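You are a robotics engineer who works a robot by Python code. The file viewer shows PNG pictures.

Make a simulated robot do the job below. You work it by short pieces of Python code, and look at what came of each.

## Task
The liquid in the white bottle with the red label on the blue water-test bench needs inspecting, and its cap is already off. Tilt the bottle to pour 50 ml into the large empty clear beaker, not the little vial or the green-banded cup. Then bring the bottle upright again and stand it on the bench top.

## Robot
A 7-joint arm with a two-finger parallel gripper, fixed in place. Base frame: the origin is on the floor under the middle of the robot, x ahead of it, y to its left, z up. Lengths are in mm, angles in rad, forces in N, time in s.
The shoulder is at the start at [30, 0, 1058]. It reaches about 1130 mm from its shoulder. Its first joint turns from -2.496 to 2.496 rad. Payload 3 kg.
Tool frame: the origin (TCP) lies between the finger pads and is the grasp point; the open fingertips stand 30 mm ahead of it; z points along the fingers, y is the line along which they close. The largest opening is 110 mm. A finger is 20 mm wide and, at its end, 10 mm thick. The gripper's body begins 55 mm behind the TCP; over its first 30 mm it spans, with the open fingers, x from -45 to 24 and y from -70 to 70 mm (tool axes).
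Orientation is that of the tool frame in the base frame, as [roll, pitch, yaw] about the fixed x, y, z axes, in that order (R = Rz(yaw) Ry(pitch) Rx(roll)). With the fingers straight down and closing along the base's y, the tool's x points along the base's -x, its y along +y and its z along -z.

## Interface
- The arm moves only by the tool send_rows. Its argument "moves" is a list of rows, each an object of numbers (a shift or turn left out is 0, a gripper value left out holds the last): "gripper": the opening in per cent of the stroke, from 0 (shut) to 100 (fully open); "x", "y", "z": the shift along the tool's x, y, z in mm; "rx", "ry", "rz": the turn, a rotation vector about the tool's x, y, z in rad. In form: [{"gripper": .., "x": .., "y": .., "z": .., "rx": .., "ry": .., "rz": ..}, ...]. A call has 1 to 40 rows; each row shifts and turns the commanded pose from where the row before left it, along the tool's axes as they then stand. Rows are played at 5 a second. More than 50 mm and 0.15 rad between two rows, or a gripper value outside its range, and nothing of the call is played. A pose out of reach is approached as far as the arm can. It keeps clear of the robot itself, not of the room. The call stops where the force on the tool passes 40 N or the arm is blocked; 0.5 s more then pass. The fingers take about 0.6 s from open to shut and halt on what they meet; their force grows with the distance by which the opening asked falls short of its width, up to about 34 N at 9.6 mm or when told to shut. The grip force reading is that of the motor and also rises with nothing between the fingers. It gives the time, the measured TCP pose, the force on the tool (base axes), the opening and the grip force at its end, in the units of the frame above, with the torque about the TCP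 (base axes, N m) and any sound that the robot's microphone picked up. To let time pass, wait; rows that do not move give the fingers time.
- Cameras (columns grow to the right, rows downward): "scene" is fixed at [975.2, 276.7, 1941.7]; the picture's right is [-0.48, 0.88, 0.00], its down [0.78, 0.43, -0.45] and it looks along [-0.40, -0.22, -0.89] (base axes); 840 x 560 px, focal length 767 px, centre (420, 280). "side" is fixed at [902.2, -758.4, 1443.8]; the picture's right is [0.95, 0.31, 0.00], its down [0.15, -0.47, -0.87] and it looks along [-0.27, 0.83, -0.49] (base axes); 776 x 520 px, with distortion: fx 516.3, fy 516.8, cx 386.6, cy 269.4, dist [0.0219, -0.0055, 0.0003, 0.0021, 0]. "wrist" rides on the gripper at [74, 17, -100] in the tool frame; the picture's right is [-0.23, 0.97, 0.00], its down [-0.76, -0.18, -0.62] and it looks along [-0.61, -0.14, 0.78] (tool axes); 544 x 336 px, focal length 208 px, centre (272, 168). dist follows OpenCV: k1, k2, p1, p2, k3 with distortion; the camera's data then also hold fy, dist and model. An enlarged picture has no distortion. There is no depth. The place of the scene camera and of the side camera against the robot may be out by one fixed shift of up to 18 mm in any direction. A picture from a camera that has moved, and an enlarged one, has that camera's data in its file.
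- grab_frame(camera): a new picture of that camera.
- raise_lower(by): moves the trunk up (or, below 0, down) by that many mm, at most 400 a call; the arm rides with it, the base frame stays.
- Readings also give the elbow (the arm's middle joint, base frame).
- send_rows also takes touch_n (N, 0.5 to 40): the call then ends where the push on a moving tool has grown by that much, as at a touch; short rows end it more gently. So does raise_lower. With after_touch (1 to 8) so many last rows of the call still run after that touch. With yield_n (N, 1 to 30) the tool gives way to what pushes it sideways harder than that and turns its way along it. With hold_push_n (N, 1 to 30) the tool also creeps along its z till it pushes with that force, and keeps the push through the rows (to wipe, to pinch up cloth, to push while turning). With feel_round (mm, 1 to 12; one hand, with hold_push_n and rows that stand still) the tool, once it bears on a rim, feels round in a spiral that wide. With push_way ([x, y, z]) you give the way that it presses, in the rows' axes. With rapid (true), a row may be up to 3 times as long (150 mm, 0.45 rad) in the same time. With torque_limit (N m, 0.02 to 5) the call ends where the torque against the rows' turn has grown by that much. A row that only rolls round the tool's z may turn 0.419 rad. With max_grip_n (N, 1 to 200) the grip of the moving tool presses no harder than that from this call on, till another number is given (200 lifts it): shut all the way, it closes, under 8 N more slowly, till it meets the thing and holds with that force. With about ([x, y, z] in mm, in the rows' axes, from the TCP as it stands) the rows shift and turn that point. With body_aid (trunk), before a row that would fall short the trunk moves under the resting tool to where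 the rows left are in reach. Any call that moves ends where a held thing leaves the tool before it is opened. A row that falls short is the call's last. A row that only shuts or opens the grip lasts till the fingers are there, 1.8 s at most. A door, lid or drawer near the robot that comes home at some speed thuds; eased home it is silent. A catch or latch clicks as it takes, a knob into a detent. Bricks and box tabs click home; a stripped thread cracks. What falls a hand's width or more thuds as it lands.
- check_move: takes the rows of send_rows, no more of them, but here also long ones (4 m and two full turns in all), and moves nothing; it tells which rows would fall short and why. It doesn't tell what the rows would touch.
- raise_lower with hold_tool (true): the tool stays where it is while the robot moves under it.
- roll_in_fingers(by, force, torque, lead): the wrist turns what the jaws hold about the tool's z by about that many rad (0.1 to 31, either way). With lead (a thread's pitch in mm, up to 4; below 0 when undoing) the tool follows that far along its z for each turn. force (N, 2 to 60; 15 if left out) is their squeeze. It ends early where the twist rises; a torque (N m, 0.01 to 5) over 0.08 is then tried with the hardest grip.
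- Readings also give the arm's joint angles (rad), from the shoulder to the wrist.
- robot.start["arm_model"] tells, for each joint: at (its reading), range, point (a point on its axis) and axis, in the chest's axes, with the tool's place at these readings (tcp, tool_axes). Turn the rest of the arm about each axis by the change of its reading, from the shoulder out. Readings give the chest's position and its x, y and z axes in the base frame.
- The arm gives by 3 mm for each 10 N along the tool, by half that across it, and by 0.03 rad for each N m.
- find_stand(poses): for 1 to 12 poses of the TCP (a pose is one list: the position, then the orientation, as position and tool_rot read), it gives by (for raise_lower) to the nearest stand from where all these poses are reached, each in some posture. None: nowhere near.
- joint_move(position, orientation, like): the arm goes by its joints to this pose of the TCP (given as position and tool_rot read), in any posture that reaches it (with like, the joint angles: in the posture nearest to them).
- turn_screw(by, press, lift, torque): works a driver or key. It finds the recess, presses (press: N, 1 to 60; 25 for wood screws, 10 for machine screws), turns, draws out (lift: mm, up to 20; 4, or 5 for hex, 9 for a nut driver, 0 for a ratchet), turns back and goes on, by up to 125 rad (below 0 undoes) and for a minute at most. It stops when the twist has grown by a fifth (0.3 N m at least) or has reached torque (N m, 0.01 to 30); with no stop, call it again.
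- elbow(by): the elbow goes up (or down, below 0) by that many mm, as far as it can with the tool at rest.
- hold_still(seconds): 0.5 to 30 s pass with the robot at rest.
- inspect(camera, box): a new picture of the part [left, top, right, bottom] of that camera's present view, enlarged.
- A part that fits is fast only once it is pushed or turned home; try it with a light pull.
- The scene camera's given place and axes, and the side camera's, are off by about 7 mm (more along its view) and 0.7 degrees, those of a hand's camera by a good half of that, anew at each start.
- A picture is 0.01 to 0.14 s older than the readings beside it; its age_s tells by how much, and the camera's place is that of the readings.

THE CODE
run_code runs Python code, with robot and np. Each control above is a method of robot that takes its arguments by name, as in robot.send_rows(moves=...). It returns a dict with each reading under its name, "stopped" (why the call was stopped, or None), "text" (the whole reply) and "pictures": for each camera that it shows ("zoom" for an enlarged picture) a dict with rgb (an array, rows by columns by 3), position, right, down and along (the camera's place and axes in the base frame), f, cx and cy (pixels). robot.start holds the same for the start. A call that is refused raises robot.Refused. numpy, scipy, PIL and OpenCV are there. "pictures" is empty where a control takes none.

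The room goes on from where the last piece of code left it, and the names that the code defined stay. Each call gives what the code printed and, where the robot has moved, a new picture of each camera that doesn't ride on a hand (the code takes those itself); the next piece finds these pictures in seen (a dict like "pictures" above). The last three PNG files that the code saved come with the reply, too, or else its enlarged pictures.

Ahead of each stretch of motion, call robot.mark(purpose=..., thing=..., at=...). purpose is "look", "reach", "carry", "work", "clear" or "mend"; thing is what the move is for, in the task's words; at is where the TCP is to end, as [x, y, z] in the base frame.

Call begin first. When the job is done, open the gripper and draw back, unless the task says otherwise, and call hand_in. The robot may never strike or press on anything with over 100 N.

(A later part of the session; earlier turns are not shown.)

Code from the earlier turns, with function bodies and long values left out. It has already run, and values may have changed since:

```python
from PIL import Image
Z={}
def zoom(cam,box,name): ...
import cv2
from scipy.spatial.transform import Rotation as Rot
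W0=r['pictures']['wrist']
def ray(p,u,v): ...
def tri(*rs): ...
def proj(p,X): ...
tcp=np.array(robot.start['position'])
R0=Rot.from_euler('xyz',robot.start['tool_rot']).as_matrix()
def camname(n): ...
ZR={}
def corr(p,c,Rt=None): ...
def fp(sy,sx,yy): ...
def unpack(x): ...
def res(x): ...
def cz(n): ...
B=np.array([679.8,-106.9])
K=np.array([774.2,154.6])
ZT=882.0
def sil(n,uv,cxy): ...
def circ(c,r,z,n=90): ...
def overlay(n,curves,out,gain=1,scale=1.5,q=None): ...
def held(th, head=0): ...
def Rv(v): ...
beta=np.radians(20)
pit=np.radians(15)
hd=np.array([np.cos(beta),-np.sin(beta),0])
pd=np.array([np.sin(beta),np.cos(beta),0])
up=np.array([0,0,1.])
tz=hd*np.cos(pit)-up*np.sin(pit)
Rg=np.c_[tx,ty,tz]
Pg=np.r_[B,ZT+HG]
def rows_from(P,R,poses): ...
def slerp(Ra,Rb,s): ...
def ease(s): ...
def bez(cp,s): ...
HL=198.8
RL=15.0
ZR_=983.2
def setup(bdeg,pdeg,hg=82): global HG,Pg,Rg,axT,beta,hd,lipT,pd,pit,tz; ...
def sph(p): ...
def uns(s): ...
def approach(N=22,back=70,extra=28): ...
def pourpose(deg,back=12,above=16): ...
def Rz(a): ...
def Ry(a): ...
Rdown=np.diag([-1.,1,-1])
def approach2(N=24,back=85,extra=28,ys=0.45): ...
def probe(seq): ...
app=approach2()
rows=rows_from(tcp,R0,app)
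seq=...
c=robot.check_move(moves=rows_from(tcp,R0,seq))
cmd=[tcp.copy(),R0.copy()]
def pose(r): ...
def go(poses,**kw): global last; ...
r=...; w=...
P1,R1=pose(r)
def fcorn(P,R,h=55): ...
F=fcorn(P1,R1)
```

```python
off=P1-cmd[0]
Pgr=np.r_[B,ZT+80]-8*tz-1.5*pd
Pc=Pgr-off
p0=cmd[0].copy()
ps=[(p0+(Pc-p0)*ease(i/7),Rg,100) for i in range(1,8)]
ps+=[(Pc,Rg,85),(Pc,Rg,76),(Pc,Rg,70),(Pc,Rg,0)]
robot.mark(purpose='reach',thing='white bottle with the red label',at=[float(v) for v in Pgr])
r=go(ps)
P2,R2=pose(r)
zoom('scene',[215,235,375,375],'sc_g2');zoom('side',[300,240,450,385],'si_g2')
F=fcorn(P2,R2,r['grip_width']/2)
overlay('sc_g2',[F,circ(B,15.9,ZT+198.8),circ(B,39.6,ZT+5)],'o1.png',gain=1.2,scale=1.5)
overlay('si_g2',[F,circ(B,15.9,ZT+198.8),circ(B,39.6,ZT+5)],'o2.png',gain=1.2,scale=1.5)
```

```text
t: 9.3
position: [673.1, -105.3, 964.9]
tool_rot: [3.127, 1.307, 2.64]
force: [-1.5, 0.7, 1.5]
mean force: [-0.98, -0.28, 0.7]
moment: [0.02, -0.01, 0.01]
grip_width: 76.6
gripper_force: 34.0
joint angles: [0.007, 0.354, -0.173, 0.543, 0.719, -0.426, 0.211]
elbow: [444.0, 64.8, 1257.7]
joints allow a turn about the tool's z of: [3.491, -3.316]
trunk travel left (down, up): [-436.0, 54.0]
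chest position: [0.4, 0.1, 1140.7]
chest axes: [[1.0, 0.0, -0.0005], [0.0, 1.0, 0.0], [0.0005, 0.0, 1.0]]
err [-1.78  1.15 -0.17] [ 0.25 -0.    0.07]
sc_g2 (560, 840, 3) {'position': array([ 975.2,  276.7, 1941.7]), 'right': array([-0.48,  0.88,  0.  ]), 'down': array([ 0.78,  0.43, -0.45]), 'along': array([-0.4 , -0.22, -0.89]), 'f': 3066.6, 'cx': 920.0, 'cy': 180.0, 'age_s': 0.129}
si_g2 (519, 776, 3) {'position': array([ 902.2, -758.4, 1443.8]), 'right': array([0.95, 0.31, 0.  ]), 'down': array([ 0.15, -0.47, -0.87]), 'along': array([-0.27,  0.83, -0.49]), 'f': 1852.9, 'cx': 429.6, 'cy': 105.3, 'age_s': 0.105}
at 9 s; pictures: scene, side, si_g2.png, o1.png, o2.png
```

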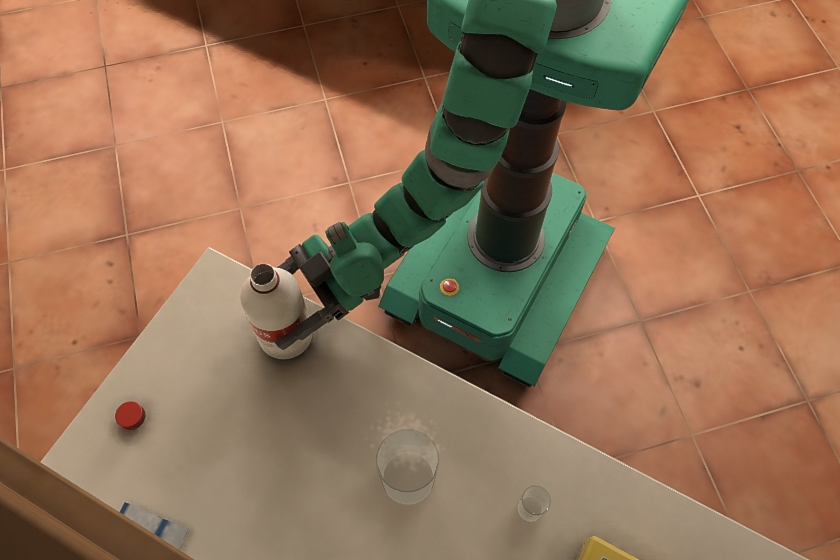

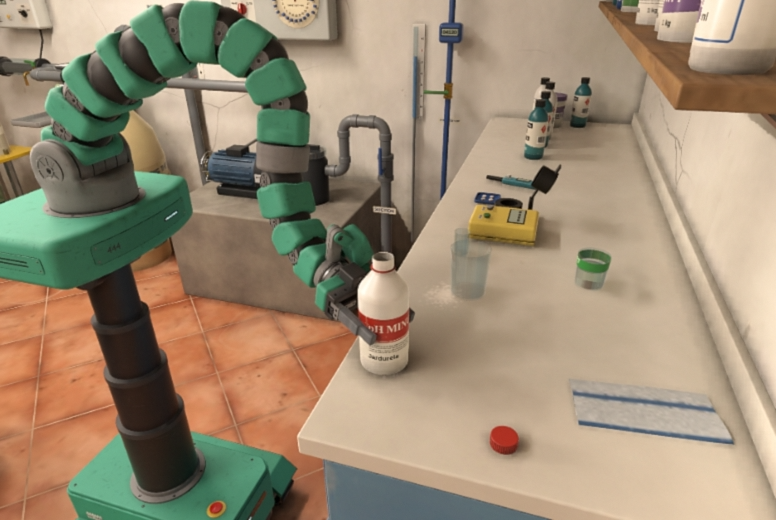

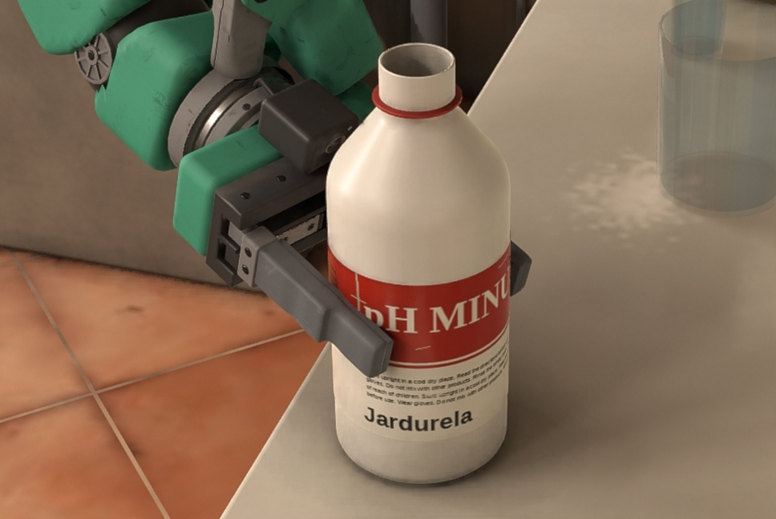

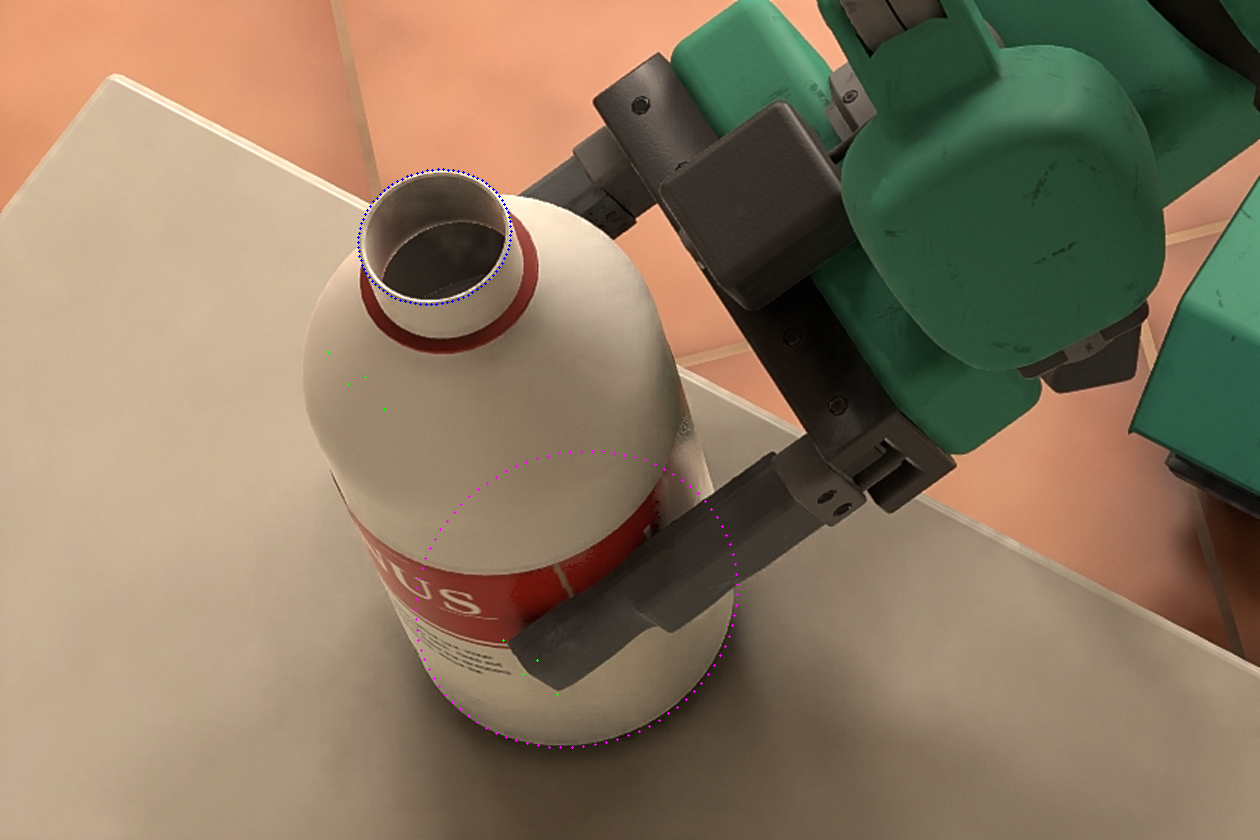

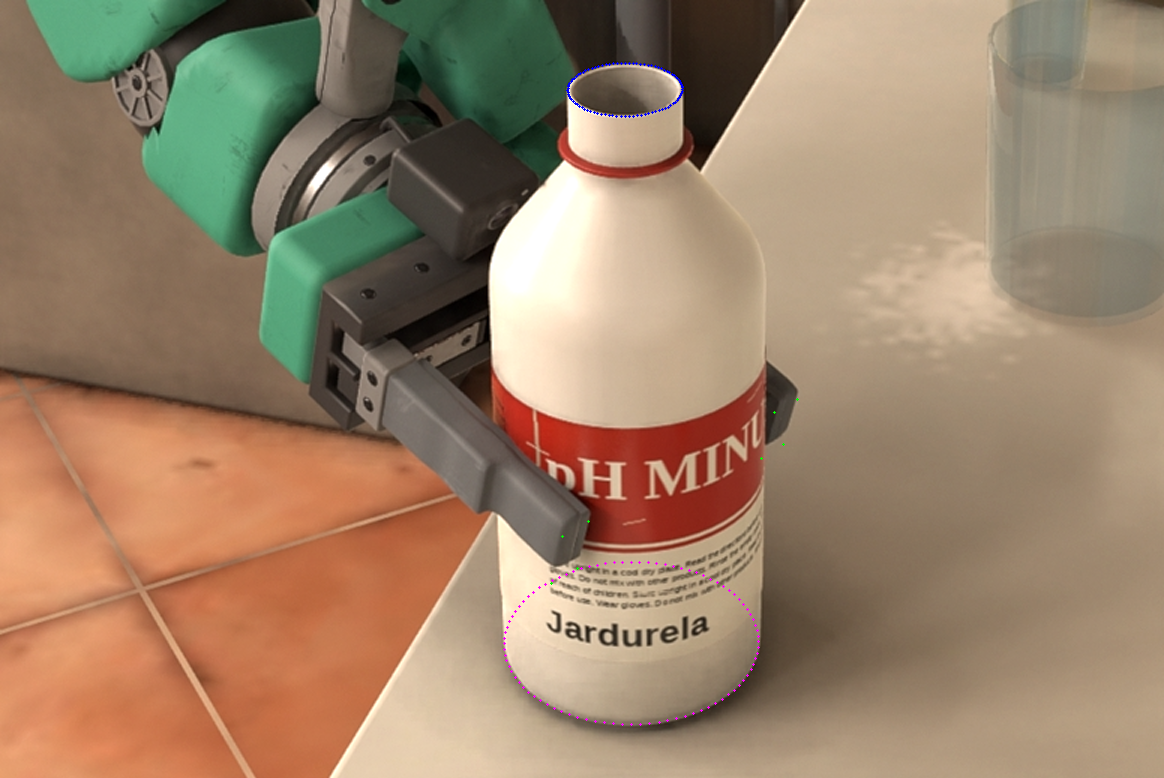

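```python
lipT=Rg.T@(np.r_[B,ZT+HL]+pd*RL-Pc)
def lip_pose(deg,lip):
    R=Rv(-hd*np.radians(deg))@Rg
    return lip-R@lipT,R
def lip_at(deg):
    return np.r_[K,ZR_+np.interp(deg,[55,64,77,90],[44,34,22,22])]-pd*16
def pp(deg): return lip_pose(deg,lip_at(deg))
oprof=[(36,0),(39.6,5)]+[(39.6,z) for z in range(15,141,10)]+[(39.6,141),(36.8,150),(33,155.5),(29.5,160.5),(26,165.5),(22.5,170.5),(19,175.5),(19,181.5),(15.9,190),(15.9,198.8)]
botT=(np.vstack([circ(B,r_,ZT+z,48) for r_,z in oprof])-Pc)@Rg
grT=np.array([[x,y,z] for x in(-45,24) for y in(-72,72) for z in(-55,-100)]+[[x,y,z] for x in(60,98) for y in(-3,40) for z in(-80,-125)]+[[x,y,z] for x in(-10,10) for y in(-56,56) for z in(30,-20)])
def clear(P,R):
    out=[]
    for T in(botT,grT):
        Wp=P+T@R.T
        dr=np.linalg.norm(Wp[:,:2]-K,axis=1)-39.6;dzz=Wp[:,2]-ZR_
        out+=[Wp[:,2].min()-ZT,np.hypot(np.maximum(dr,0),np.maximum(dzz,0)).min()]
    return np.array(out)
def carry(N,dend,Pstart):
    Pe,Re=pp(dend);out=[]
    for i in range(1,N+1):
        s=ease(i/N)
        p=bez([Pstart,Pstart+up*75,Pe-pd*45+up*22,Pe],s)
        d=dend*ease(np.clip((i/N-0.2)/0.8,0,1))
        out.append((p,Rv(-hd*np.radians(d))@Rg))
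    return out
car=carry(26,64,Pc)
for p_,R_ in car: print(p_,round(np.degrees(np.arccos((R_@axT)[2].clip(-1,1))),1),clear(p_,R_))
for d in(68,72,77,80,84): print(d,pp(d)[0],clear(*pp(d)))
print(robot.check_move(moves=rows_from(cmd[0],cmd[1],car+[pp(72),pp(80),pp(88)]))['text'])
```

```text
[ 674.88 -106.45  966.04] 0.0 [  0.97 198.86  10.08 166.97]
[ 674.89 -106.36  968.77] 0.0 [  3.7  198.77  12.81 166.89]
[ 674.94 -106.01  972.92] 0.0 [  7.85 198.43  16.96 166.58]
[ 675.05 -105.15  978.08] 0.0 [ 13.01 197.58  22.13 165.81]
[ 675.28 -103.5   983.82] 0.0 [ 18.75 195.95  27.86 164.34]
[ 675.65 -100.82  989.69] 0.3 [ 24.44 193.34  33.54 161.98]
[676.21 -96.89 995.29] 1.4 [ 29.35 189.64  38.41 158.65]
[ 676.99  -91.58 1000.28] 3.2 [ 33.24 184.79  42.23 154.34]
[ 678.01  -84.85 1004.39] 5.6 [ 36.01 178.53  44.87 149.01]
[ 679.29  -76.75 1007.45] 8.7 [ 37.62 170.78  46.32 142.76]
[ 680.84  -67.42 1009.35] 12.2 [ 38.16 161.28  46.63 135.84]
[ 682.65  -57.08 1010.09] 16.0 [ 37.79 150.03  45.96 123.84]
[ 684.69  -46.01 1009.74] 20.2 [ 36.69 137.1   44.52 109.84]
[ 686.95  -34.55 1008.43] 24.7 [ 35.13 122.76  42.53  95.28]
[ 689.37  -23.04 1006.33] 29.2 [ 33.33 107.32  40.26  80.76]
[ 691.92  -11.83 1003.63] 33.8 [31.54 91.65 37.93 66.97]
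[ 694.54   -1.22 1000.56] 38.4 [29.93 76.62 35.76 54.69]
[697.17   8.52 997.32] 42.9 [28.67 62.68 33.91 44.81]
[699.73  17.19 994.11] 47.1 [27.82 50.06 32.48 38.19]
[702.18  24.66 991.07] 51.1 [27.41 38.17 31.5  33.58]
[704.42  30.86 988.34] 54.7 [27.36 28.28 30.95 30.16]
[706.4   35.81 986.02] 57.8 [27.32 20.7  30.77 27.71]
[708.04  39.55 984.16] 60.4 [27.51 14.36 30.84 26.01]
[709.29  42.16 982.79] 62.3 [27.8  10.09 31.03 24.91]
[710.08  43.7  981.96] 63.6 [28.05  7.23 31.22 24.29]
[710.35  44.22 981.67] 64.0 [28.16  6.14 31.03 24.08]
68 [709.32  42.27 985.84] [36.12  6.97 33.73 27.75]
72 [708.54  40.81 990.14] [44.55  7.52 36.9  31.48]
77 [707.94  39.69 995.65] [55.66  7.43 41.48 36.14]
80 [ 707.78   39.39 1001.76] [65.34  9.08 47.3  38.9 ]
84 [ 707.8    39.43 1009.92] [78.5  11.31 55.38 42.48]
every row is in reach
at 9 s; pictures: scene, side
```

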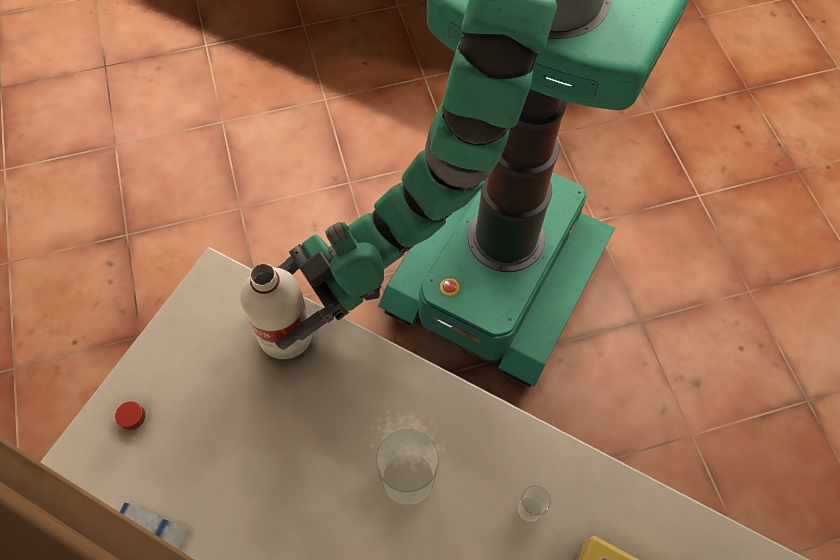

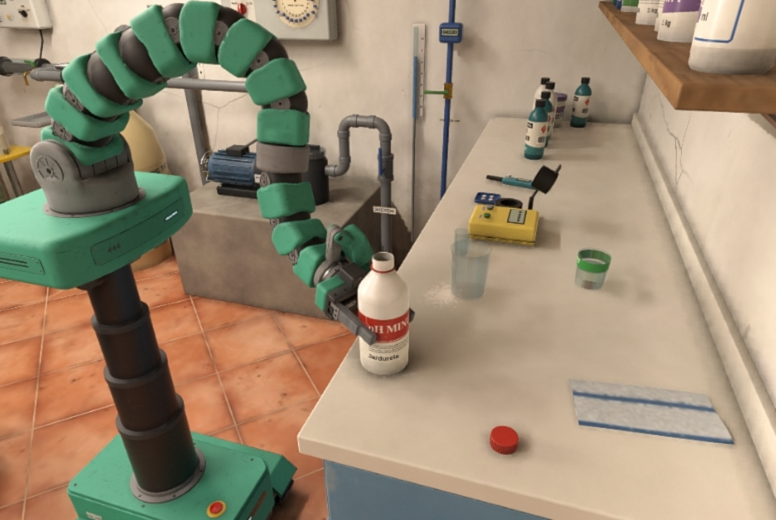

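```python
BS=[405,225,535,312];BC=[338,418,478,511]
zoom('side',BS,'si_k0');zoom('scene',BC,'sc_k0')
def enh(n,box,scale,out,curves=[],lo=None,hi=None):
    q=cz(n);im=q['rgb'][box[1]:box[3],box[0]:box[2]].astype(np.float32)
    im=cv2.GaussianBlur(im,(0,0),0.7)
    l=np.percentile(im,2,axis=(0,1)) if lo is None else lo;h=np.percentile(im,98,axis=(0,1)) if hi is None else hi
    im=np.clip((im-l)/(h-l)*255,0,255).astype(np.uint8)
    im=cv2.resize(im,None,fx=scale,fy=scale,interpolation=cv2.INTER_CUBIC)
    cols=[(0,255,0),(255,0,0),(255,0,255),(0,255,255),(255,255,0),(0,0,255)]
    for i,cu in enumerate(curves):
        for u,v in proj(q,cu): cv2.circle(im,(int((u-box[0])*scale),int((v-box[1])*scale)),1,cols[i%6],-1)
    Image.fromarray(im).save(out);return im
cv_=[circ(K,35.7,ZT,40),circ(K,33.7,ZT+4,40),circ(K,39.5,ZR_,40),circ(K,37.5,ZR_,40)]
enh('si_k0',[240,300,540,480],4,'o1.png',cv_);enh('sc_k0',[200,40,640,540],2.2,'o2.png',cv_);enh('si_k0',[240,70,540,250],4,'o3.png',cv_);
```

```text
si_k0 (519, 776, 3) {'position': array([ 902.2, -758.4, 1443.8]), 'right': array([0.95, 0.31, 0.  ]), 'down': array([ 0.15, -0.47, -0.87]), 'along': array([-0.27,  0.83, -0.49]), 'f': 3088.0, 'cx': -109.3, 'cy': 265.1, 'age_s': 0.105}
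sc_k0 (560, 840, 3) {'position': array([ 975.2,  276.7, 1941.7]), 'right': array([-0.48,  0.88,  0.  ]), 'down': array([ 0.78,  0.43, -0.45]), 'along': array([-0.4 , -0.22, -0.89]), 'f': 4599.8, 'cx': 492.0, 'cy': -827.0, 'age_s': 0.129}
at 9 s; pictures: o1.png, o2.png, o3.png
```

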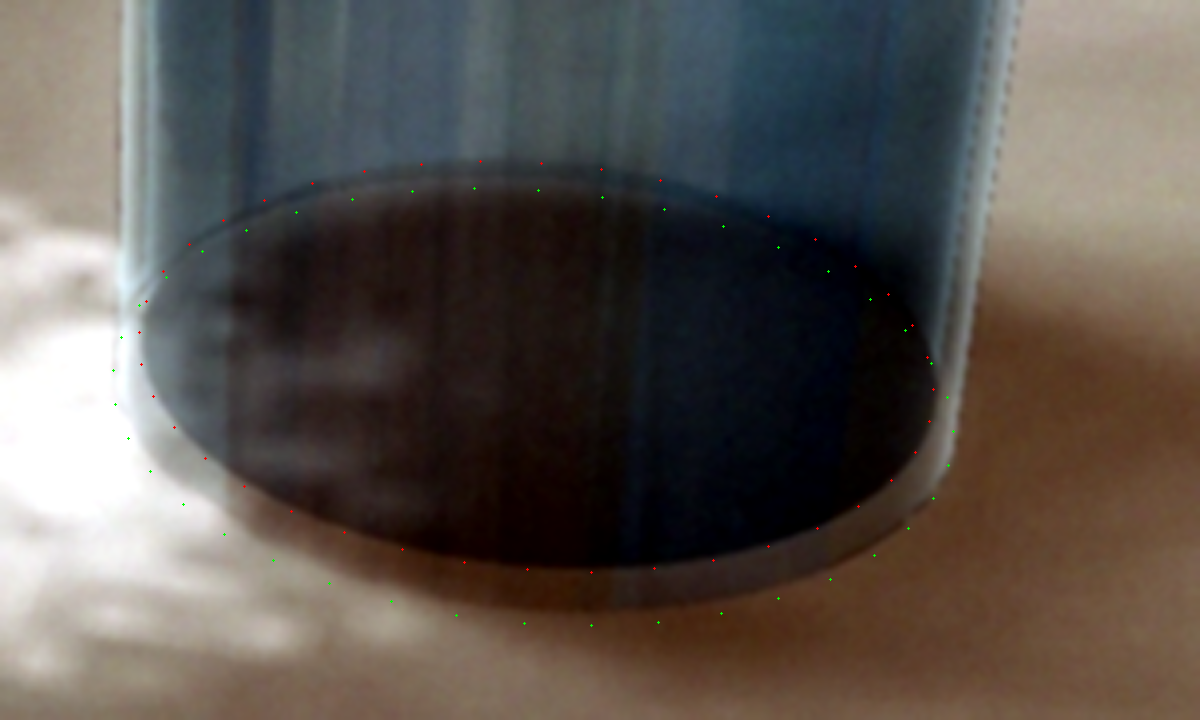

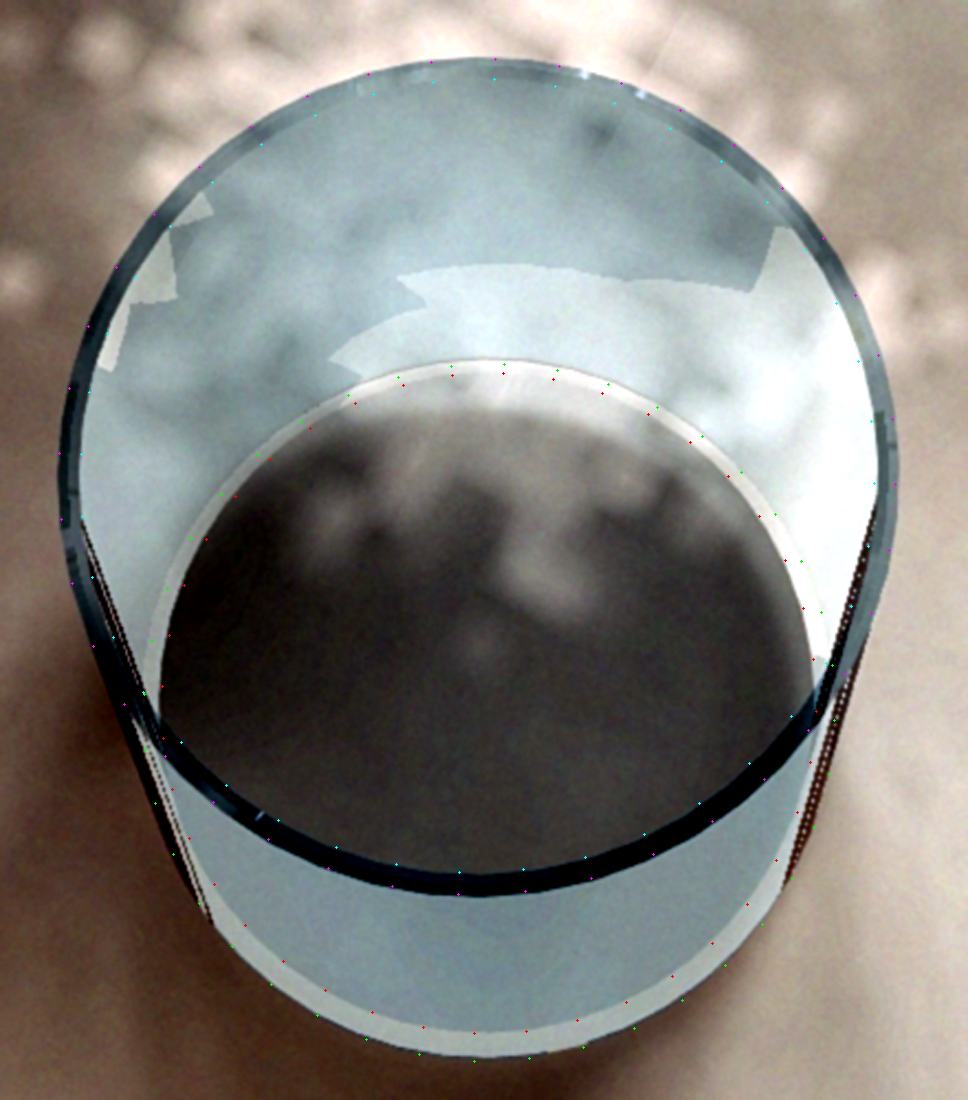

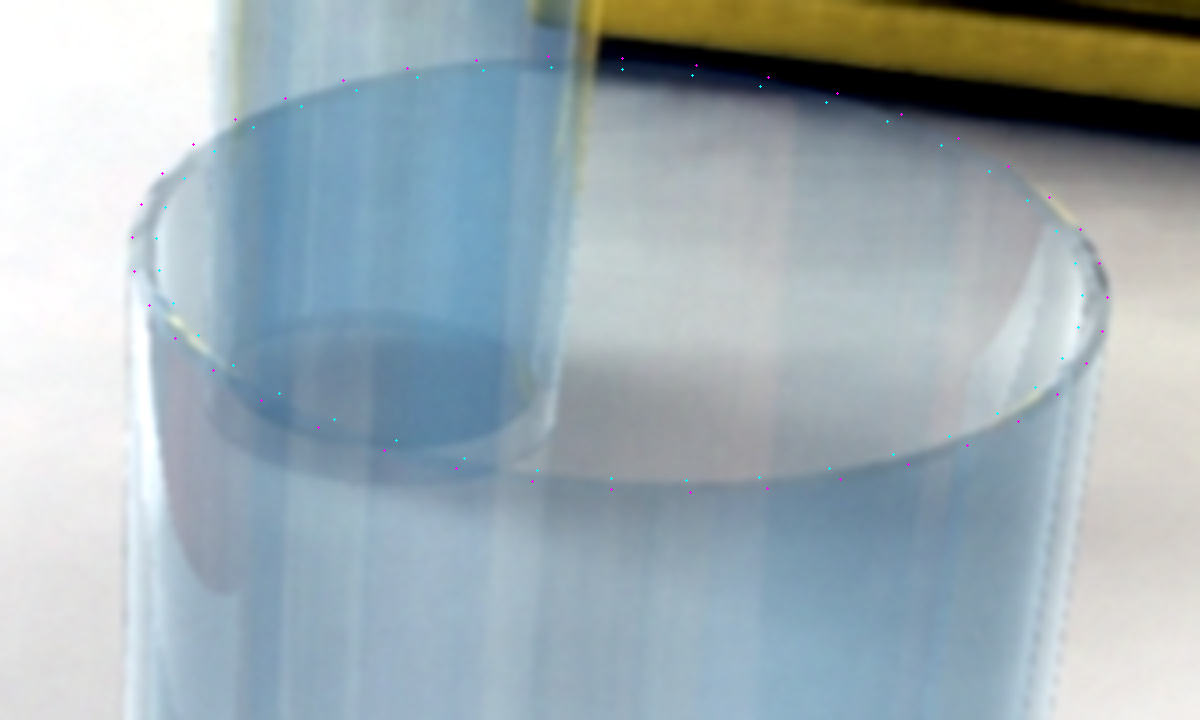

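```python
ZF=886.2
def rin(z): return 33.7+(37.6-33.7)*(z-ZF)/(ZR_-ZF)
def vol(z): a,b=33.7,rin(z);return np.pi*(z-ZF)*(a*a+a*b+b*b)/3000
def lip_at(deg):
    return np.r_[K,ZR_+np.interp(deg,[55,64,77,90],[54,42,24,24])]-pd*16
car=carry(26,64,Pc)
print(np.array([clear(*c_) for c_ in car]).min(0))
robot.mark(purpose='carry',thing='white bottle with the red label, to the large clear beaker',at=[float(v) for v in car[-1][0]])
r=go(car+[car[-1]]*3)
def bottle_curves(P,R,Pref=None,Rref=None):
    Pref=P2 if Pref is None else Pref;Rref=R2 if Rref is None else Rref
    return [P+((circ(B,r_,ZT+z,60)-Pref)@Rref)@R.T for r_,z in[(15.9,198.8),(39.6,141),(39.6,5)]]
P3,R3=pose(r)
zoom('scene',[290,340,470,510],'sc_p');zoom('side',[360,205,520,330],'si_p')
overlay('sc_p',bottle_curves(P3,R3),'o1.png');overlay('si_p',bottle_curves(P3,R3),'o2.png')
zoom('scene',BC,'sc_k1');
```

```text
[ 0.97 10.13 10.08 24.08]
t: 16.0
position: [708.2, 43.5, 990.7]
tool_rot: [-1.701, 0.442, -2.354]
force: [-0.2, -0.3, -4.6]
mean force: [-0.22, -0.09, -5.09]
moment: [0.1, -0.01, 0.01]
grip_width: 76.6
gripper_force: 33.4
joint angles: [-0.342, 0.403, -0.134, 0.414, 1.382, -0.435, -1.365]
elbow: [436.4, 216.1, 1239.8]
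joints allow a turn about the tool's z of: [4.538, -1.571]
trunk travel left (down, up): [-436.0, 54.0]
chest position: [0.9, 0.1, 1140.7]
chest axes: [[1.0, 0.0, -0.0009], [0.0, 1.0, 0.0], [0.0009, 0.0, 1.0]]
err [-2.15 -0.72  1.03] [ 0.36 -0.02 -0.16]
sc_p (560, 840, 3) {'position': array([ 975.2,  276.7, 1941.7]), 'right': array([-0.48,  0.88,  0.  ]), 'down': array([ 0.78,  0.43, -0.45]), 'along': array([-0.4 , -0.22, -0.89]), 'f': 2525.4, 'cx': 551.8, 'cy': -197.6, 'age_s': 0.129}
si_p (519, 776, 3) {'position': array([ 902.2, -758.4, 1443.8]), 'right': array([0.95, 0.31, 0.  ]), 'down': array([ 0.15, -0.47, -0.87]), 'along': array([-0.27,  0.83, -0.49]), 'f': 2147.3, 'cx': 166.7, 'cy': 267.6, 'age_s': 0.105}
sc_k1 (560, 840, 3) {'position': array([ 975.2,  276.7, 1941.7]), 'right': array([-0.48,  0.88,  0.  ]), 'down': array([ 0.78,  0.43, -0.45]), 'along': array([-0.4 , -0.22, -0.89]), 'f': 4599.8, 'cx': 492.0, 'cy': -827.0, 'age_s': 0.129}
at 16 s; pictures: scene, side, o1.png, o2.png, sc_k1.png
```

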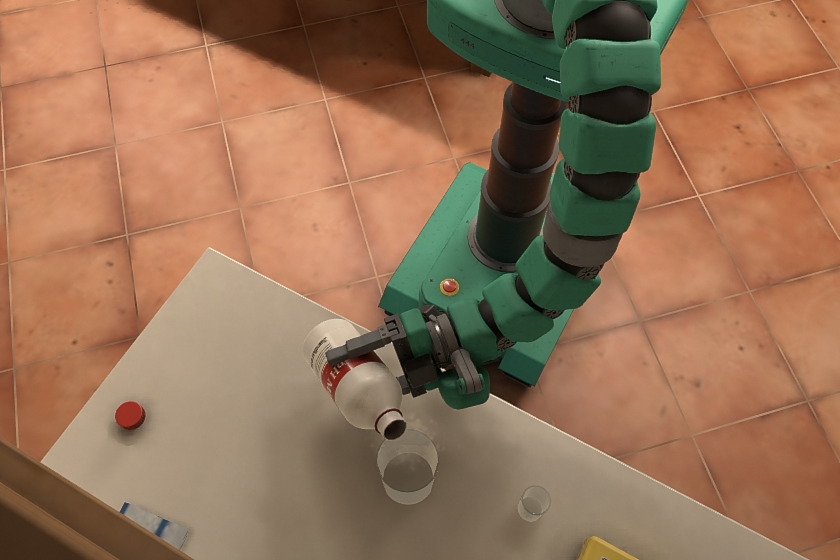

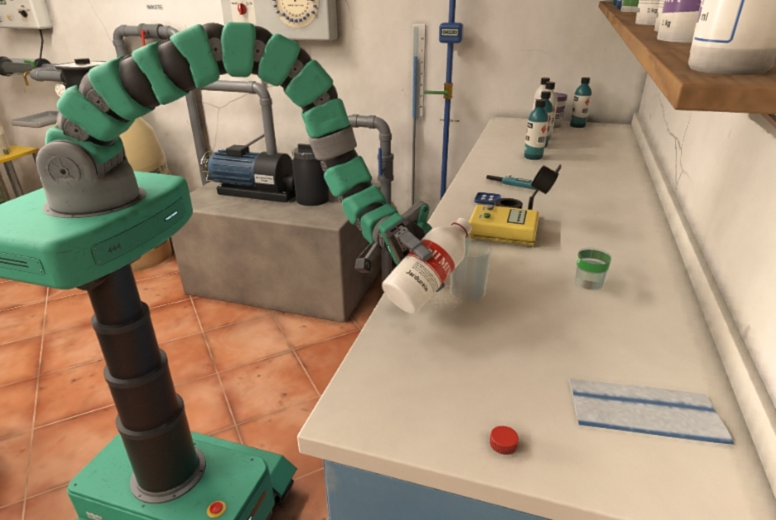

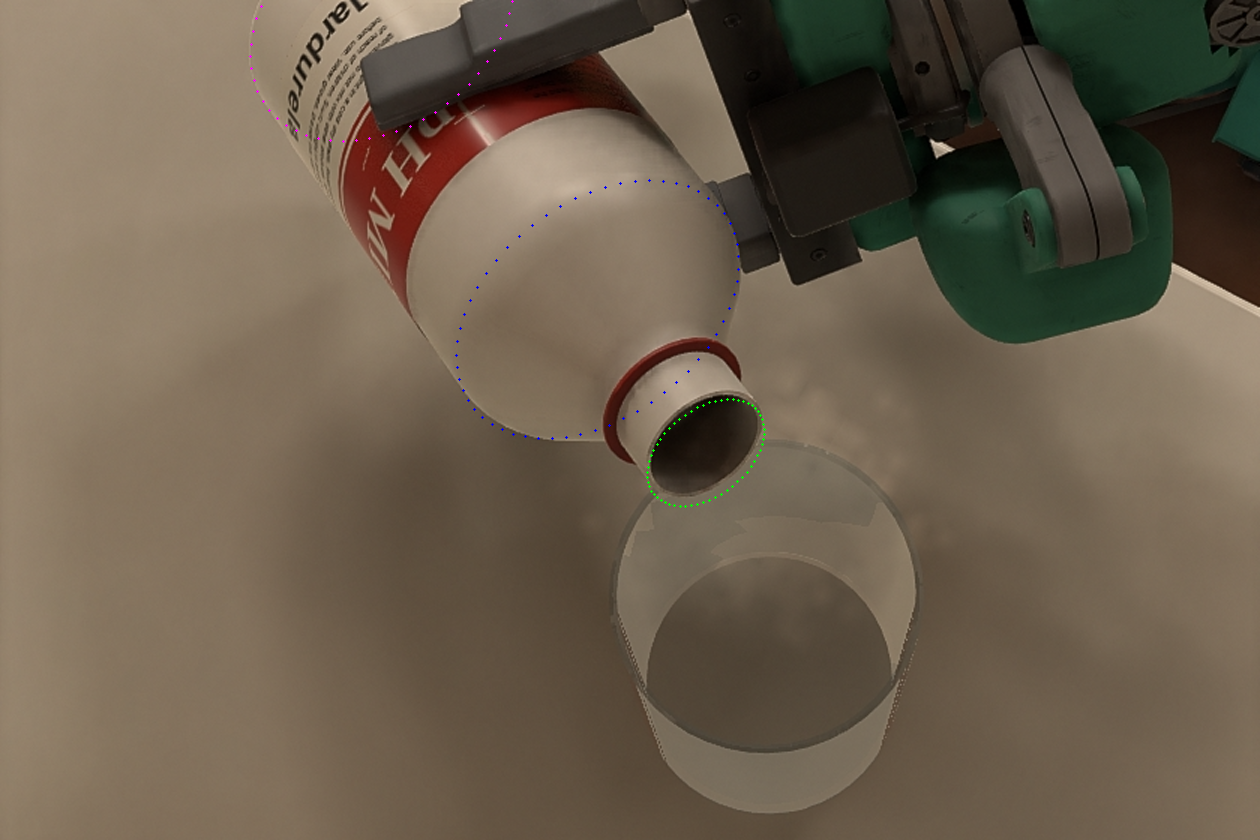

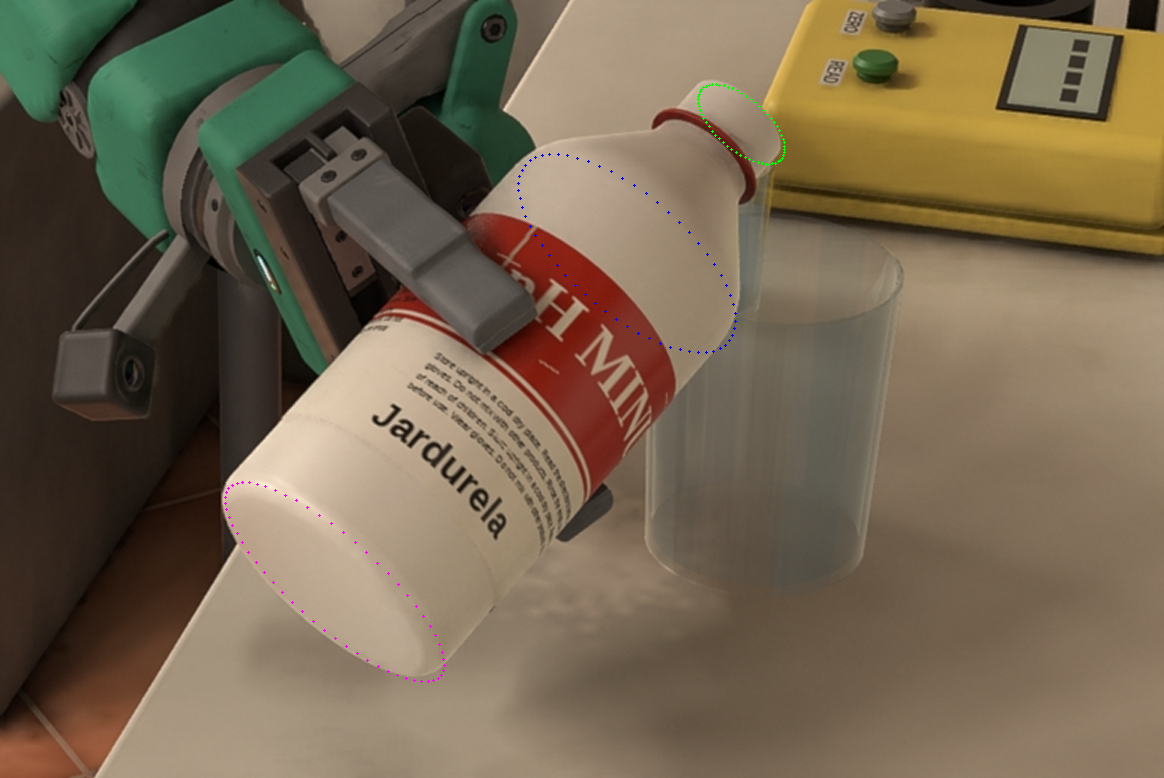

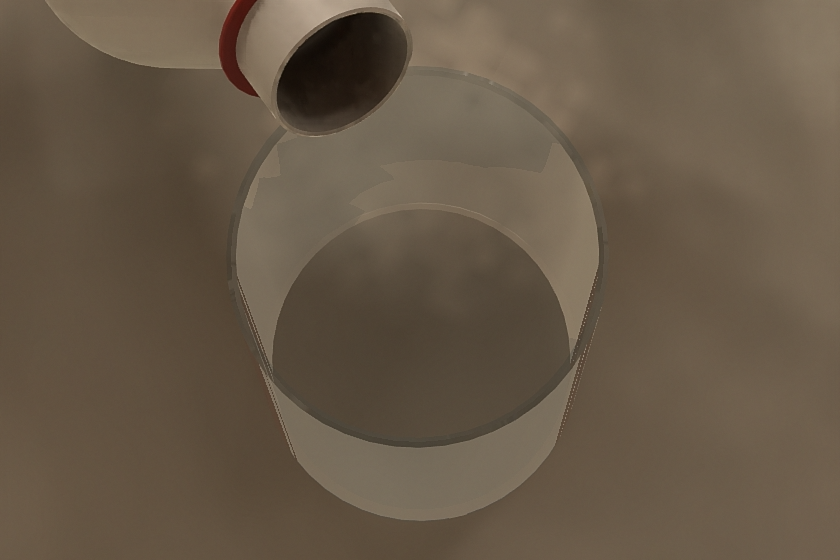

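```python
def lip_at(deg):
    return np.r_[K,ZR_+np.interp(deg,[55,64,77,90],[54,42,23,23])]-pd*np.interp(deg,[64,74],[16,13])
cur=64.0;LOG=[]
BC2=[338,408,478,501]
def quiet_zoom(cam,box,name):
    Z[name]=robot.inspect(camera=cam,box=box)['pictures']['zoom'];return Z[name]
def tiltnow(r):
    return float(np.degrees(np.arccos((pose(r)[1]@R2.T@up)[2])))
def tilt(d,n,hold=0):
    global cur,last
    ps=[pp(cur+(d-cur)*i/n) for i in range(1,n+1)]+[pp(d)]*hold
    last=robot.send_rows(moves=rows_from(cmd[0],cmd[1],ps))
    cmd[0],cmd[1]=ps[-1];cur=d
    print('t',last['t'],'cmd',d,'meas',round(tiltnow(last),2),'F',last.get('mean force',last['force']),'err',pose(last)[0]-cmd[0],last['stopped'],[l for l in last['text'].split('\n') if 'sound' in l or 'hear' in l])
    return last
def look(levels=(900.0,)):
    a=quiet_zoom('side',BS,'si_n');b=quiet_zoom('scene',BC2,'sc_n');LOG.append((last['t'],cur,a,b))
    Image.fromarray(np.clip(np.hstack([a['rgb'][:,150:630],b['rgb'][:519,150:690]])*1.4,0,255).astype(np.uint8)).save('look.png')
    enh('si_n',[240,280,540,480],4,'lev.png',[circ(K,rin(z),z,40) for z in levels])
robot.mark(purpose='work',thing='pour 50 ml from the white bottle into the large clear beaker',at=[float(v) for v in pp(81)[0]])
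tilt(69.5,5);look()
```

```text
t 17.4 cmd 69.5 meas 69.88 F [0.0, -0.1, -5.6] err [-2.57 -0.23 -0.67] None []
at 17 s; pictures: scene, side, look.png, lev.png
```

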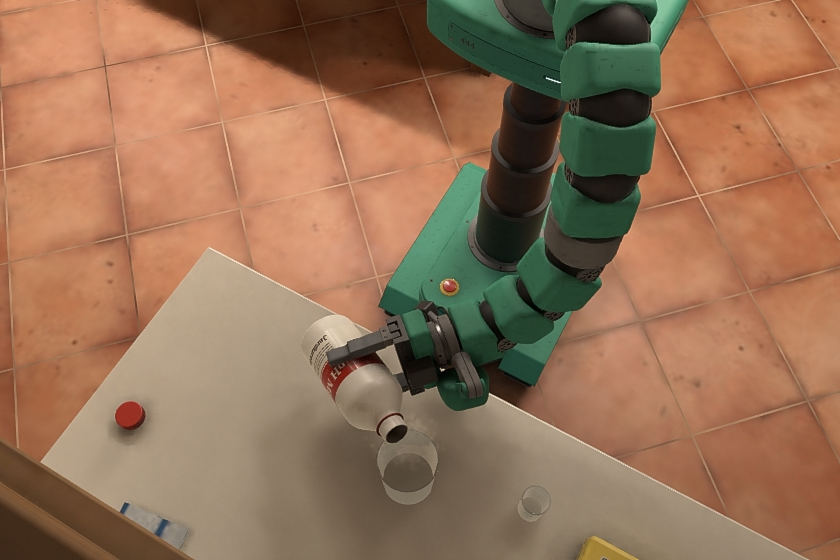

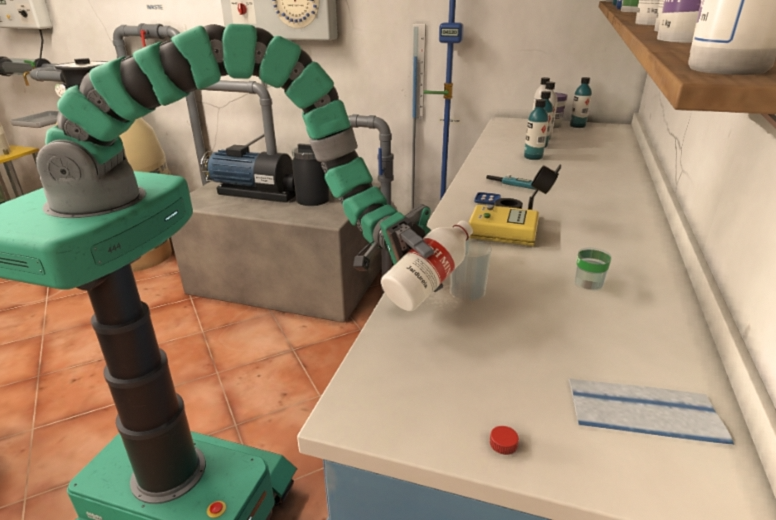

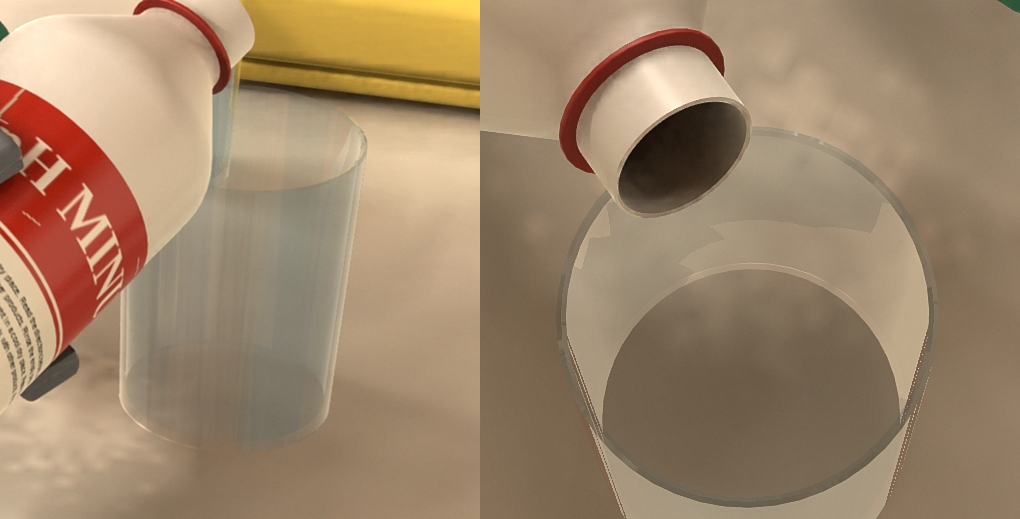

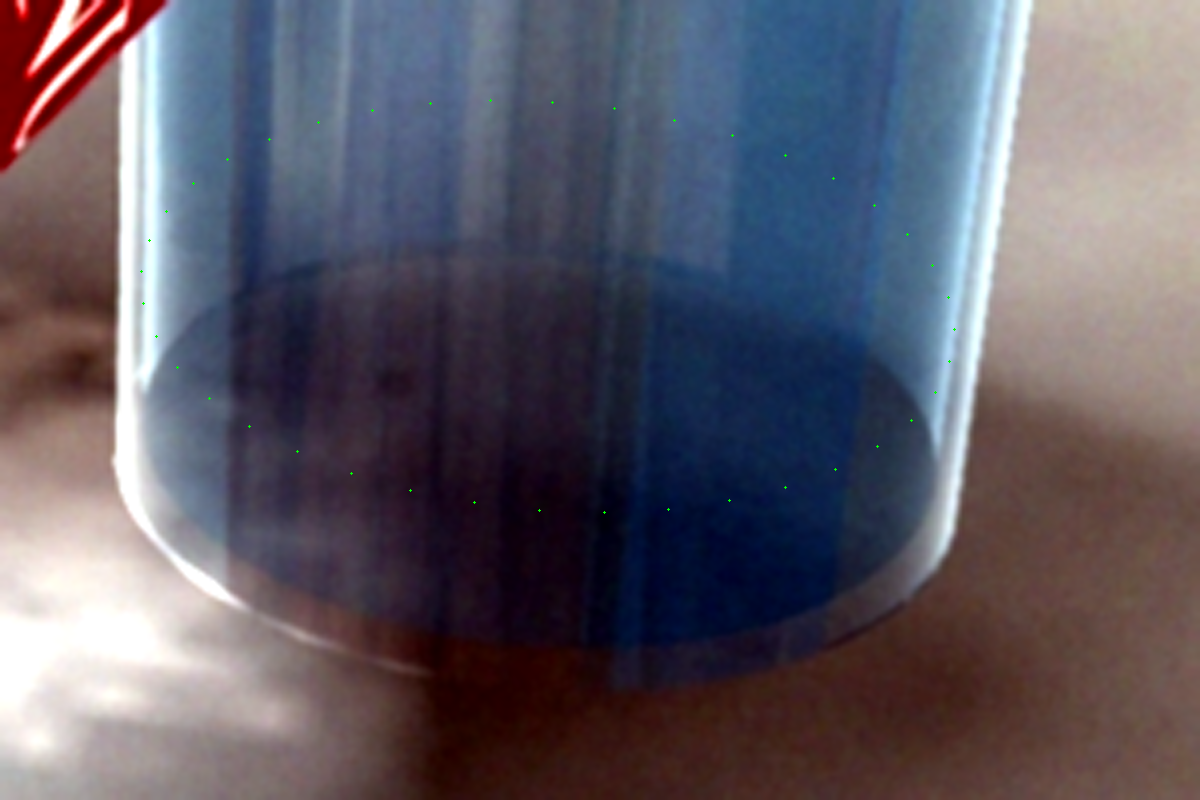

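```python
tilt(72.5,3);look()
enh('sc_n',[250,70,450,240],4,'neck.png',lo=np.array([10,10,10]),hi=np.array([110,100,90]));
import os;os.remove('lev.png')
```

```text
t 18.3 cmd 72.5 meas 72.47 F [0.8, -0.5, -4.6] err [-0.56  0.48  0.49] None []
at 19 s; pictures: scene, side, look.png, neck.png
```

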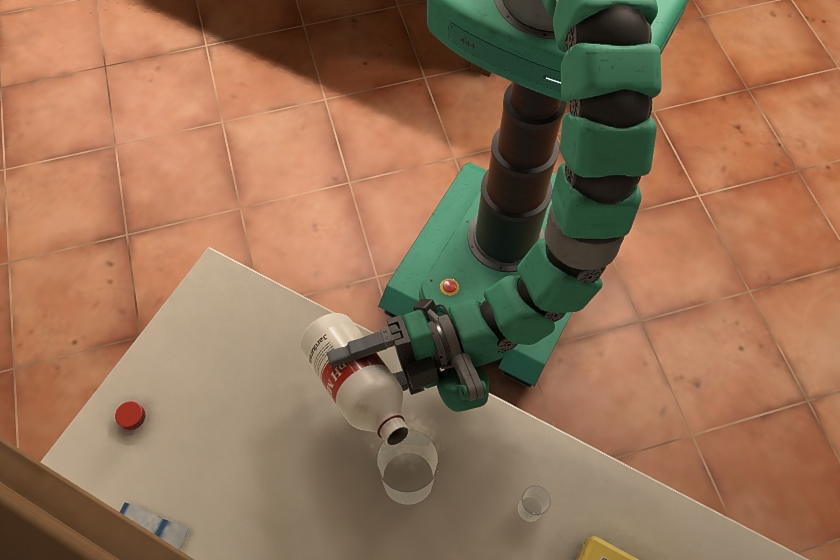

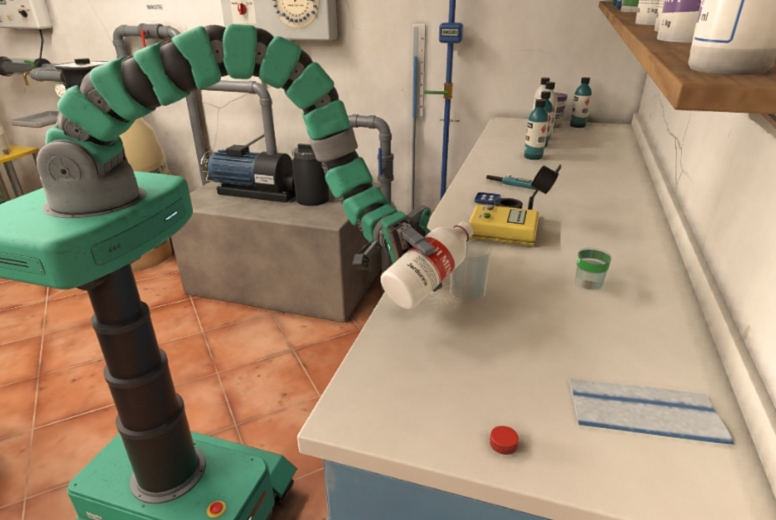

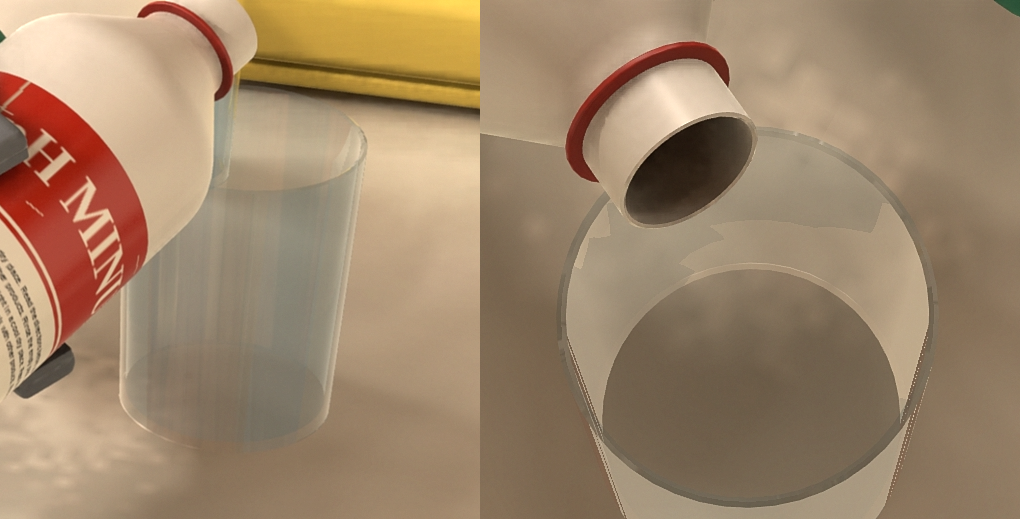

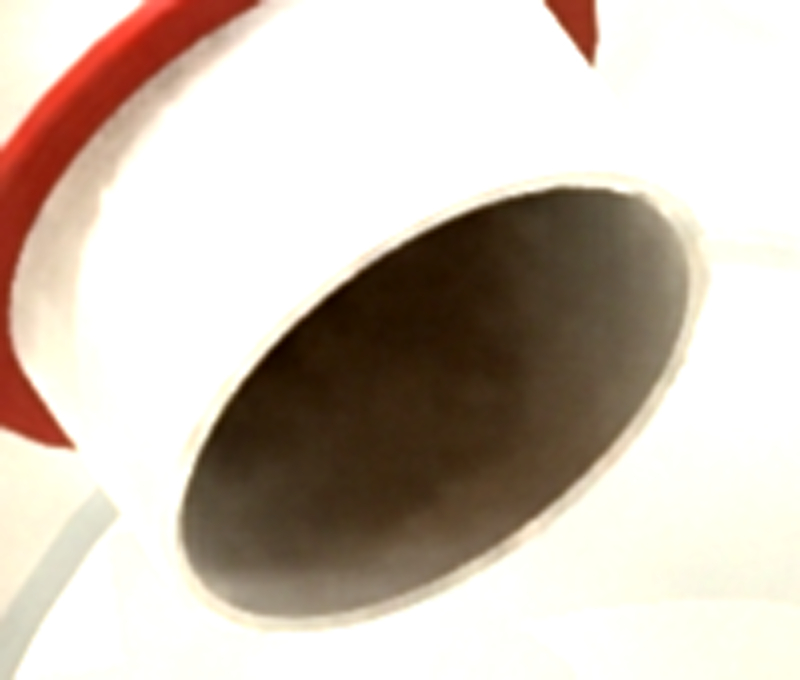

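```python
def neck(): enh('sc_n',[250,90,450,260],3,'neck.png',lo=np.array([10,10,10]),hi=np.array([140,130,115]))
tilt(75.5,3);look();neck();os.remove('lev.png')
```

```text
t 20.0 cmd 75.5 meas 75.5 F [-0.5, -0.5, -4.9] err [-0.99  1.61 -0.59] None []
at 20 s; pictures: scene, side, look.png, neck.png
```

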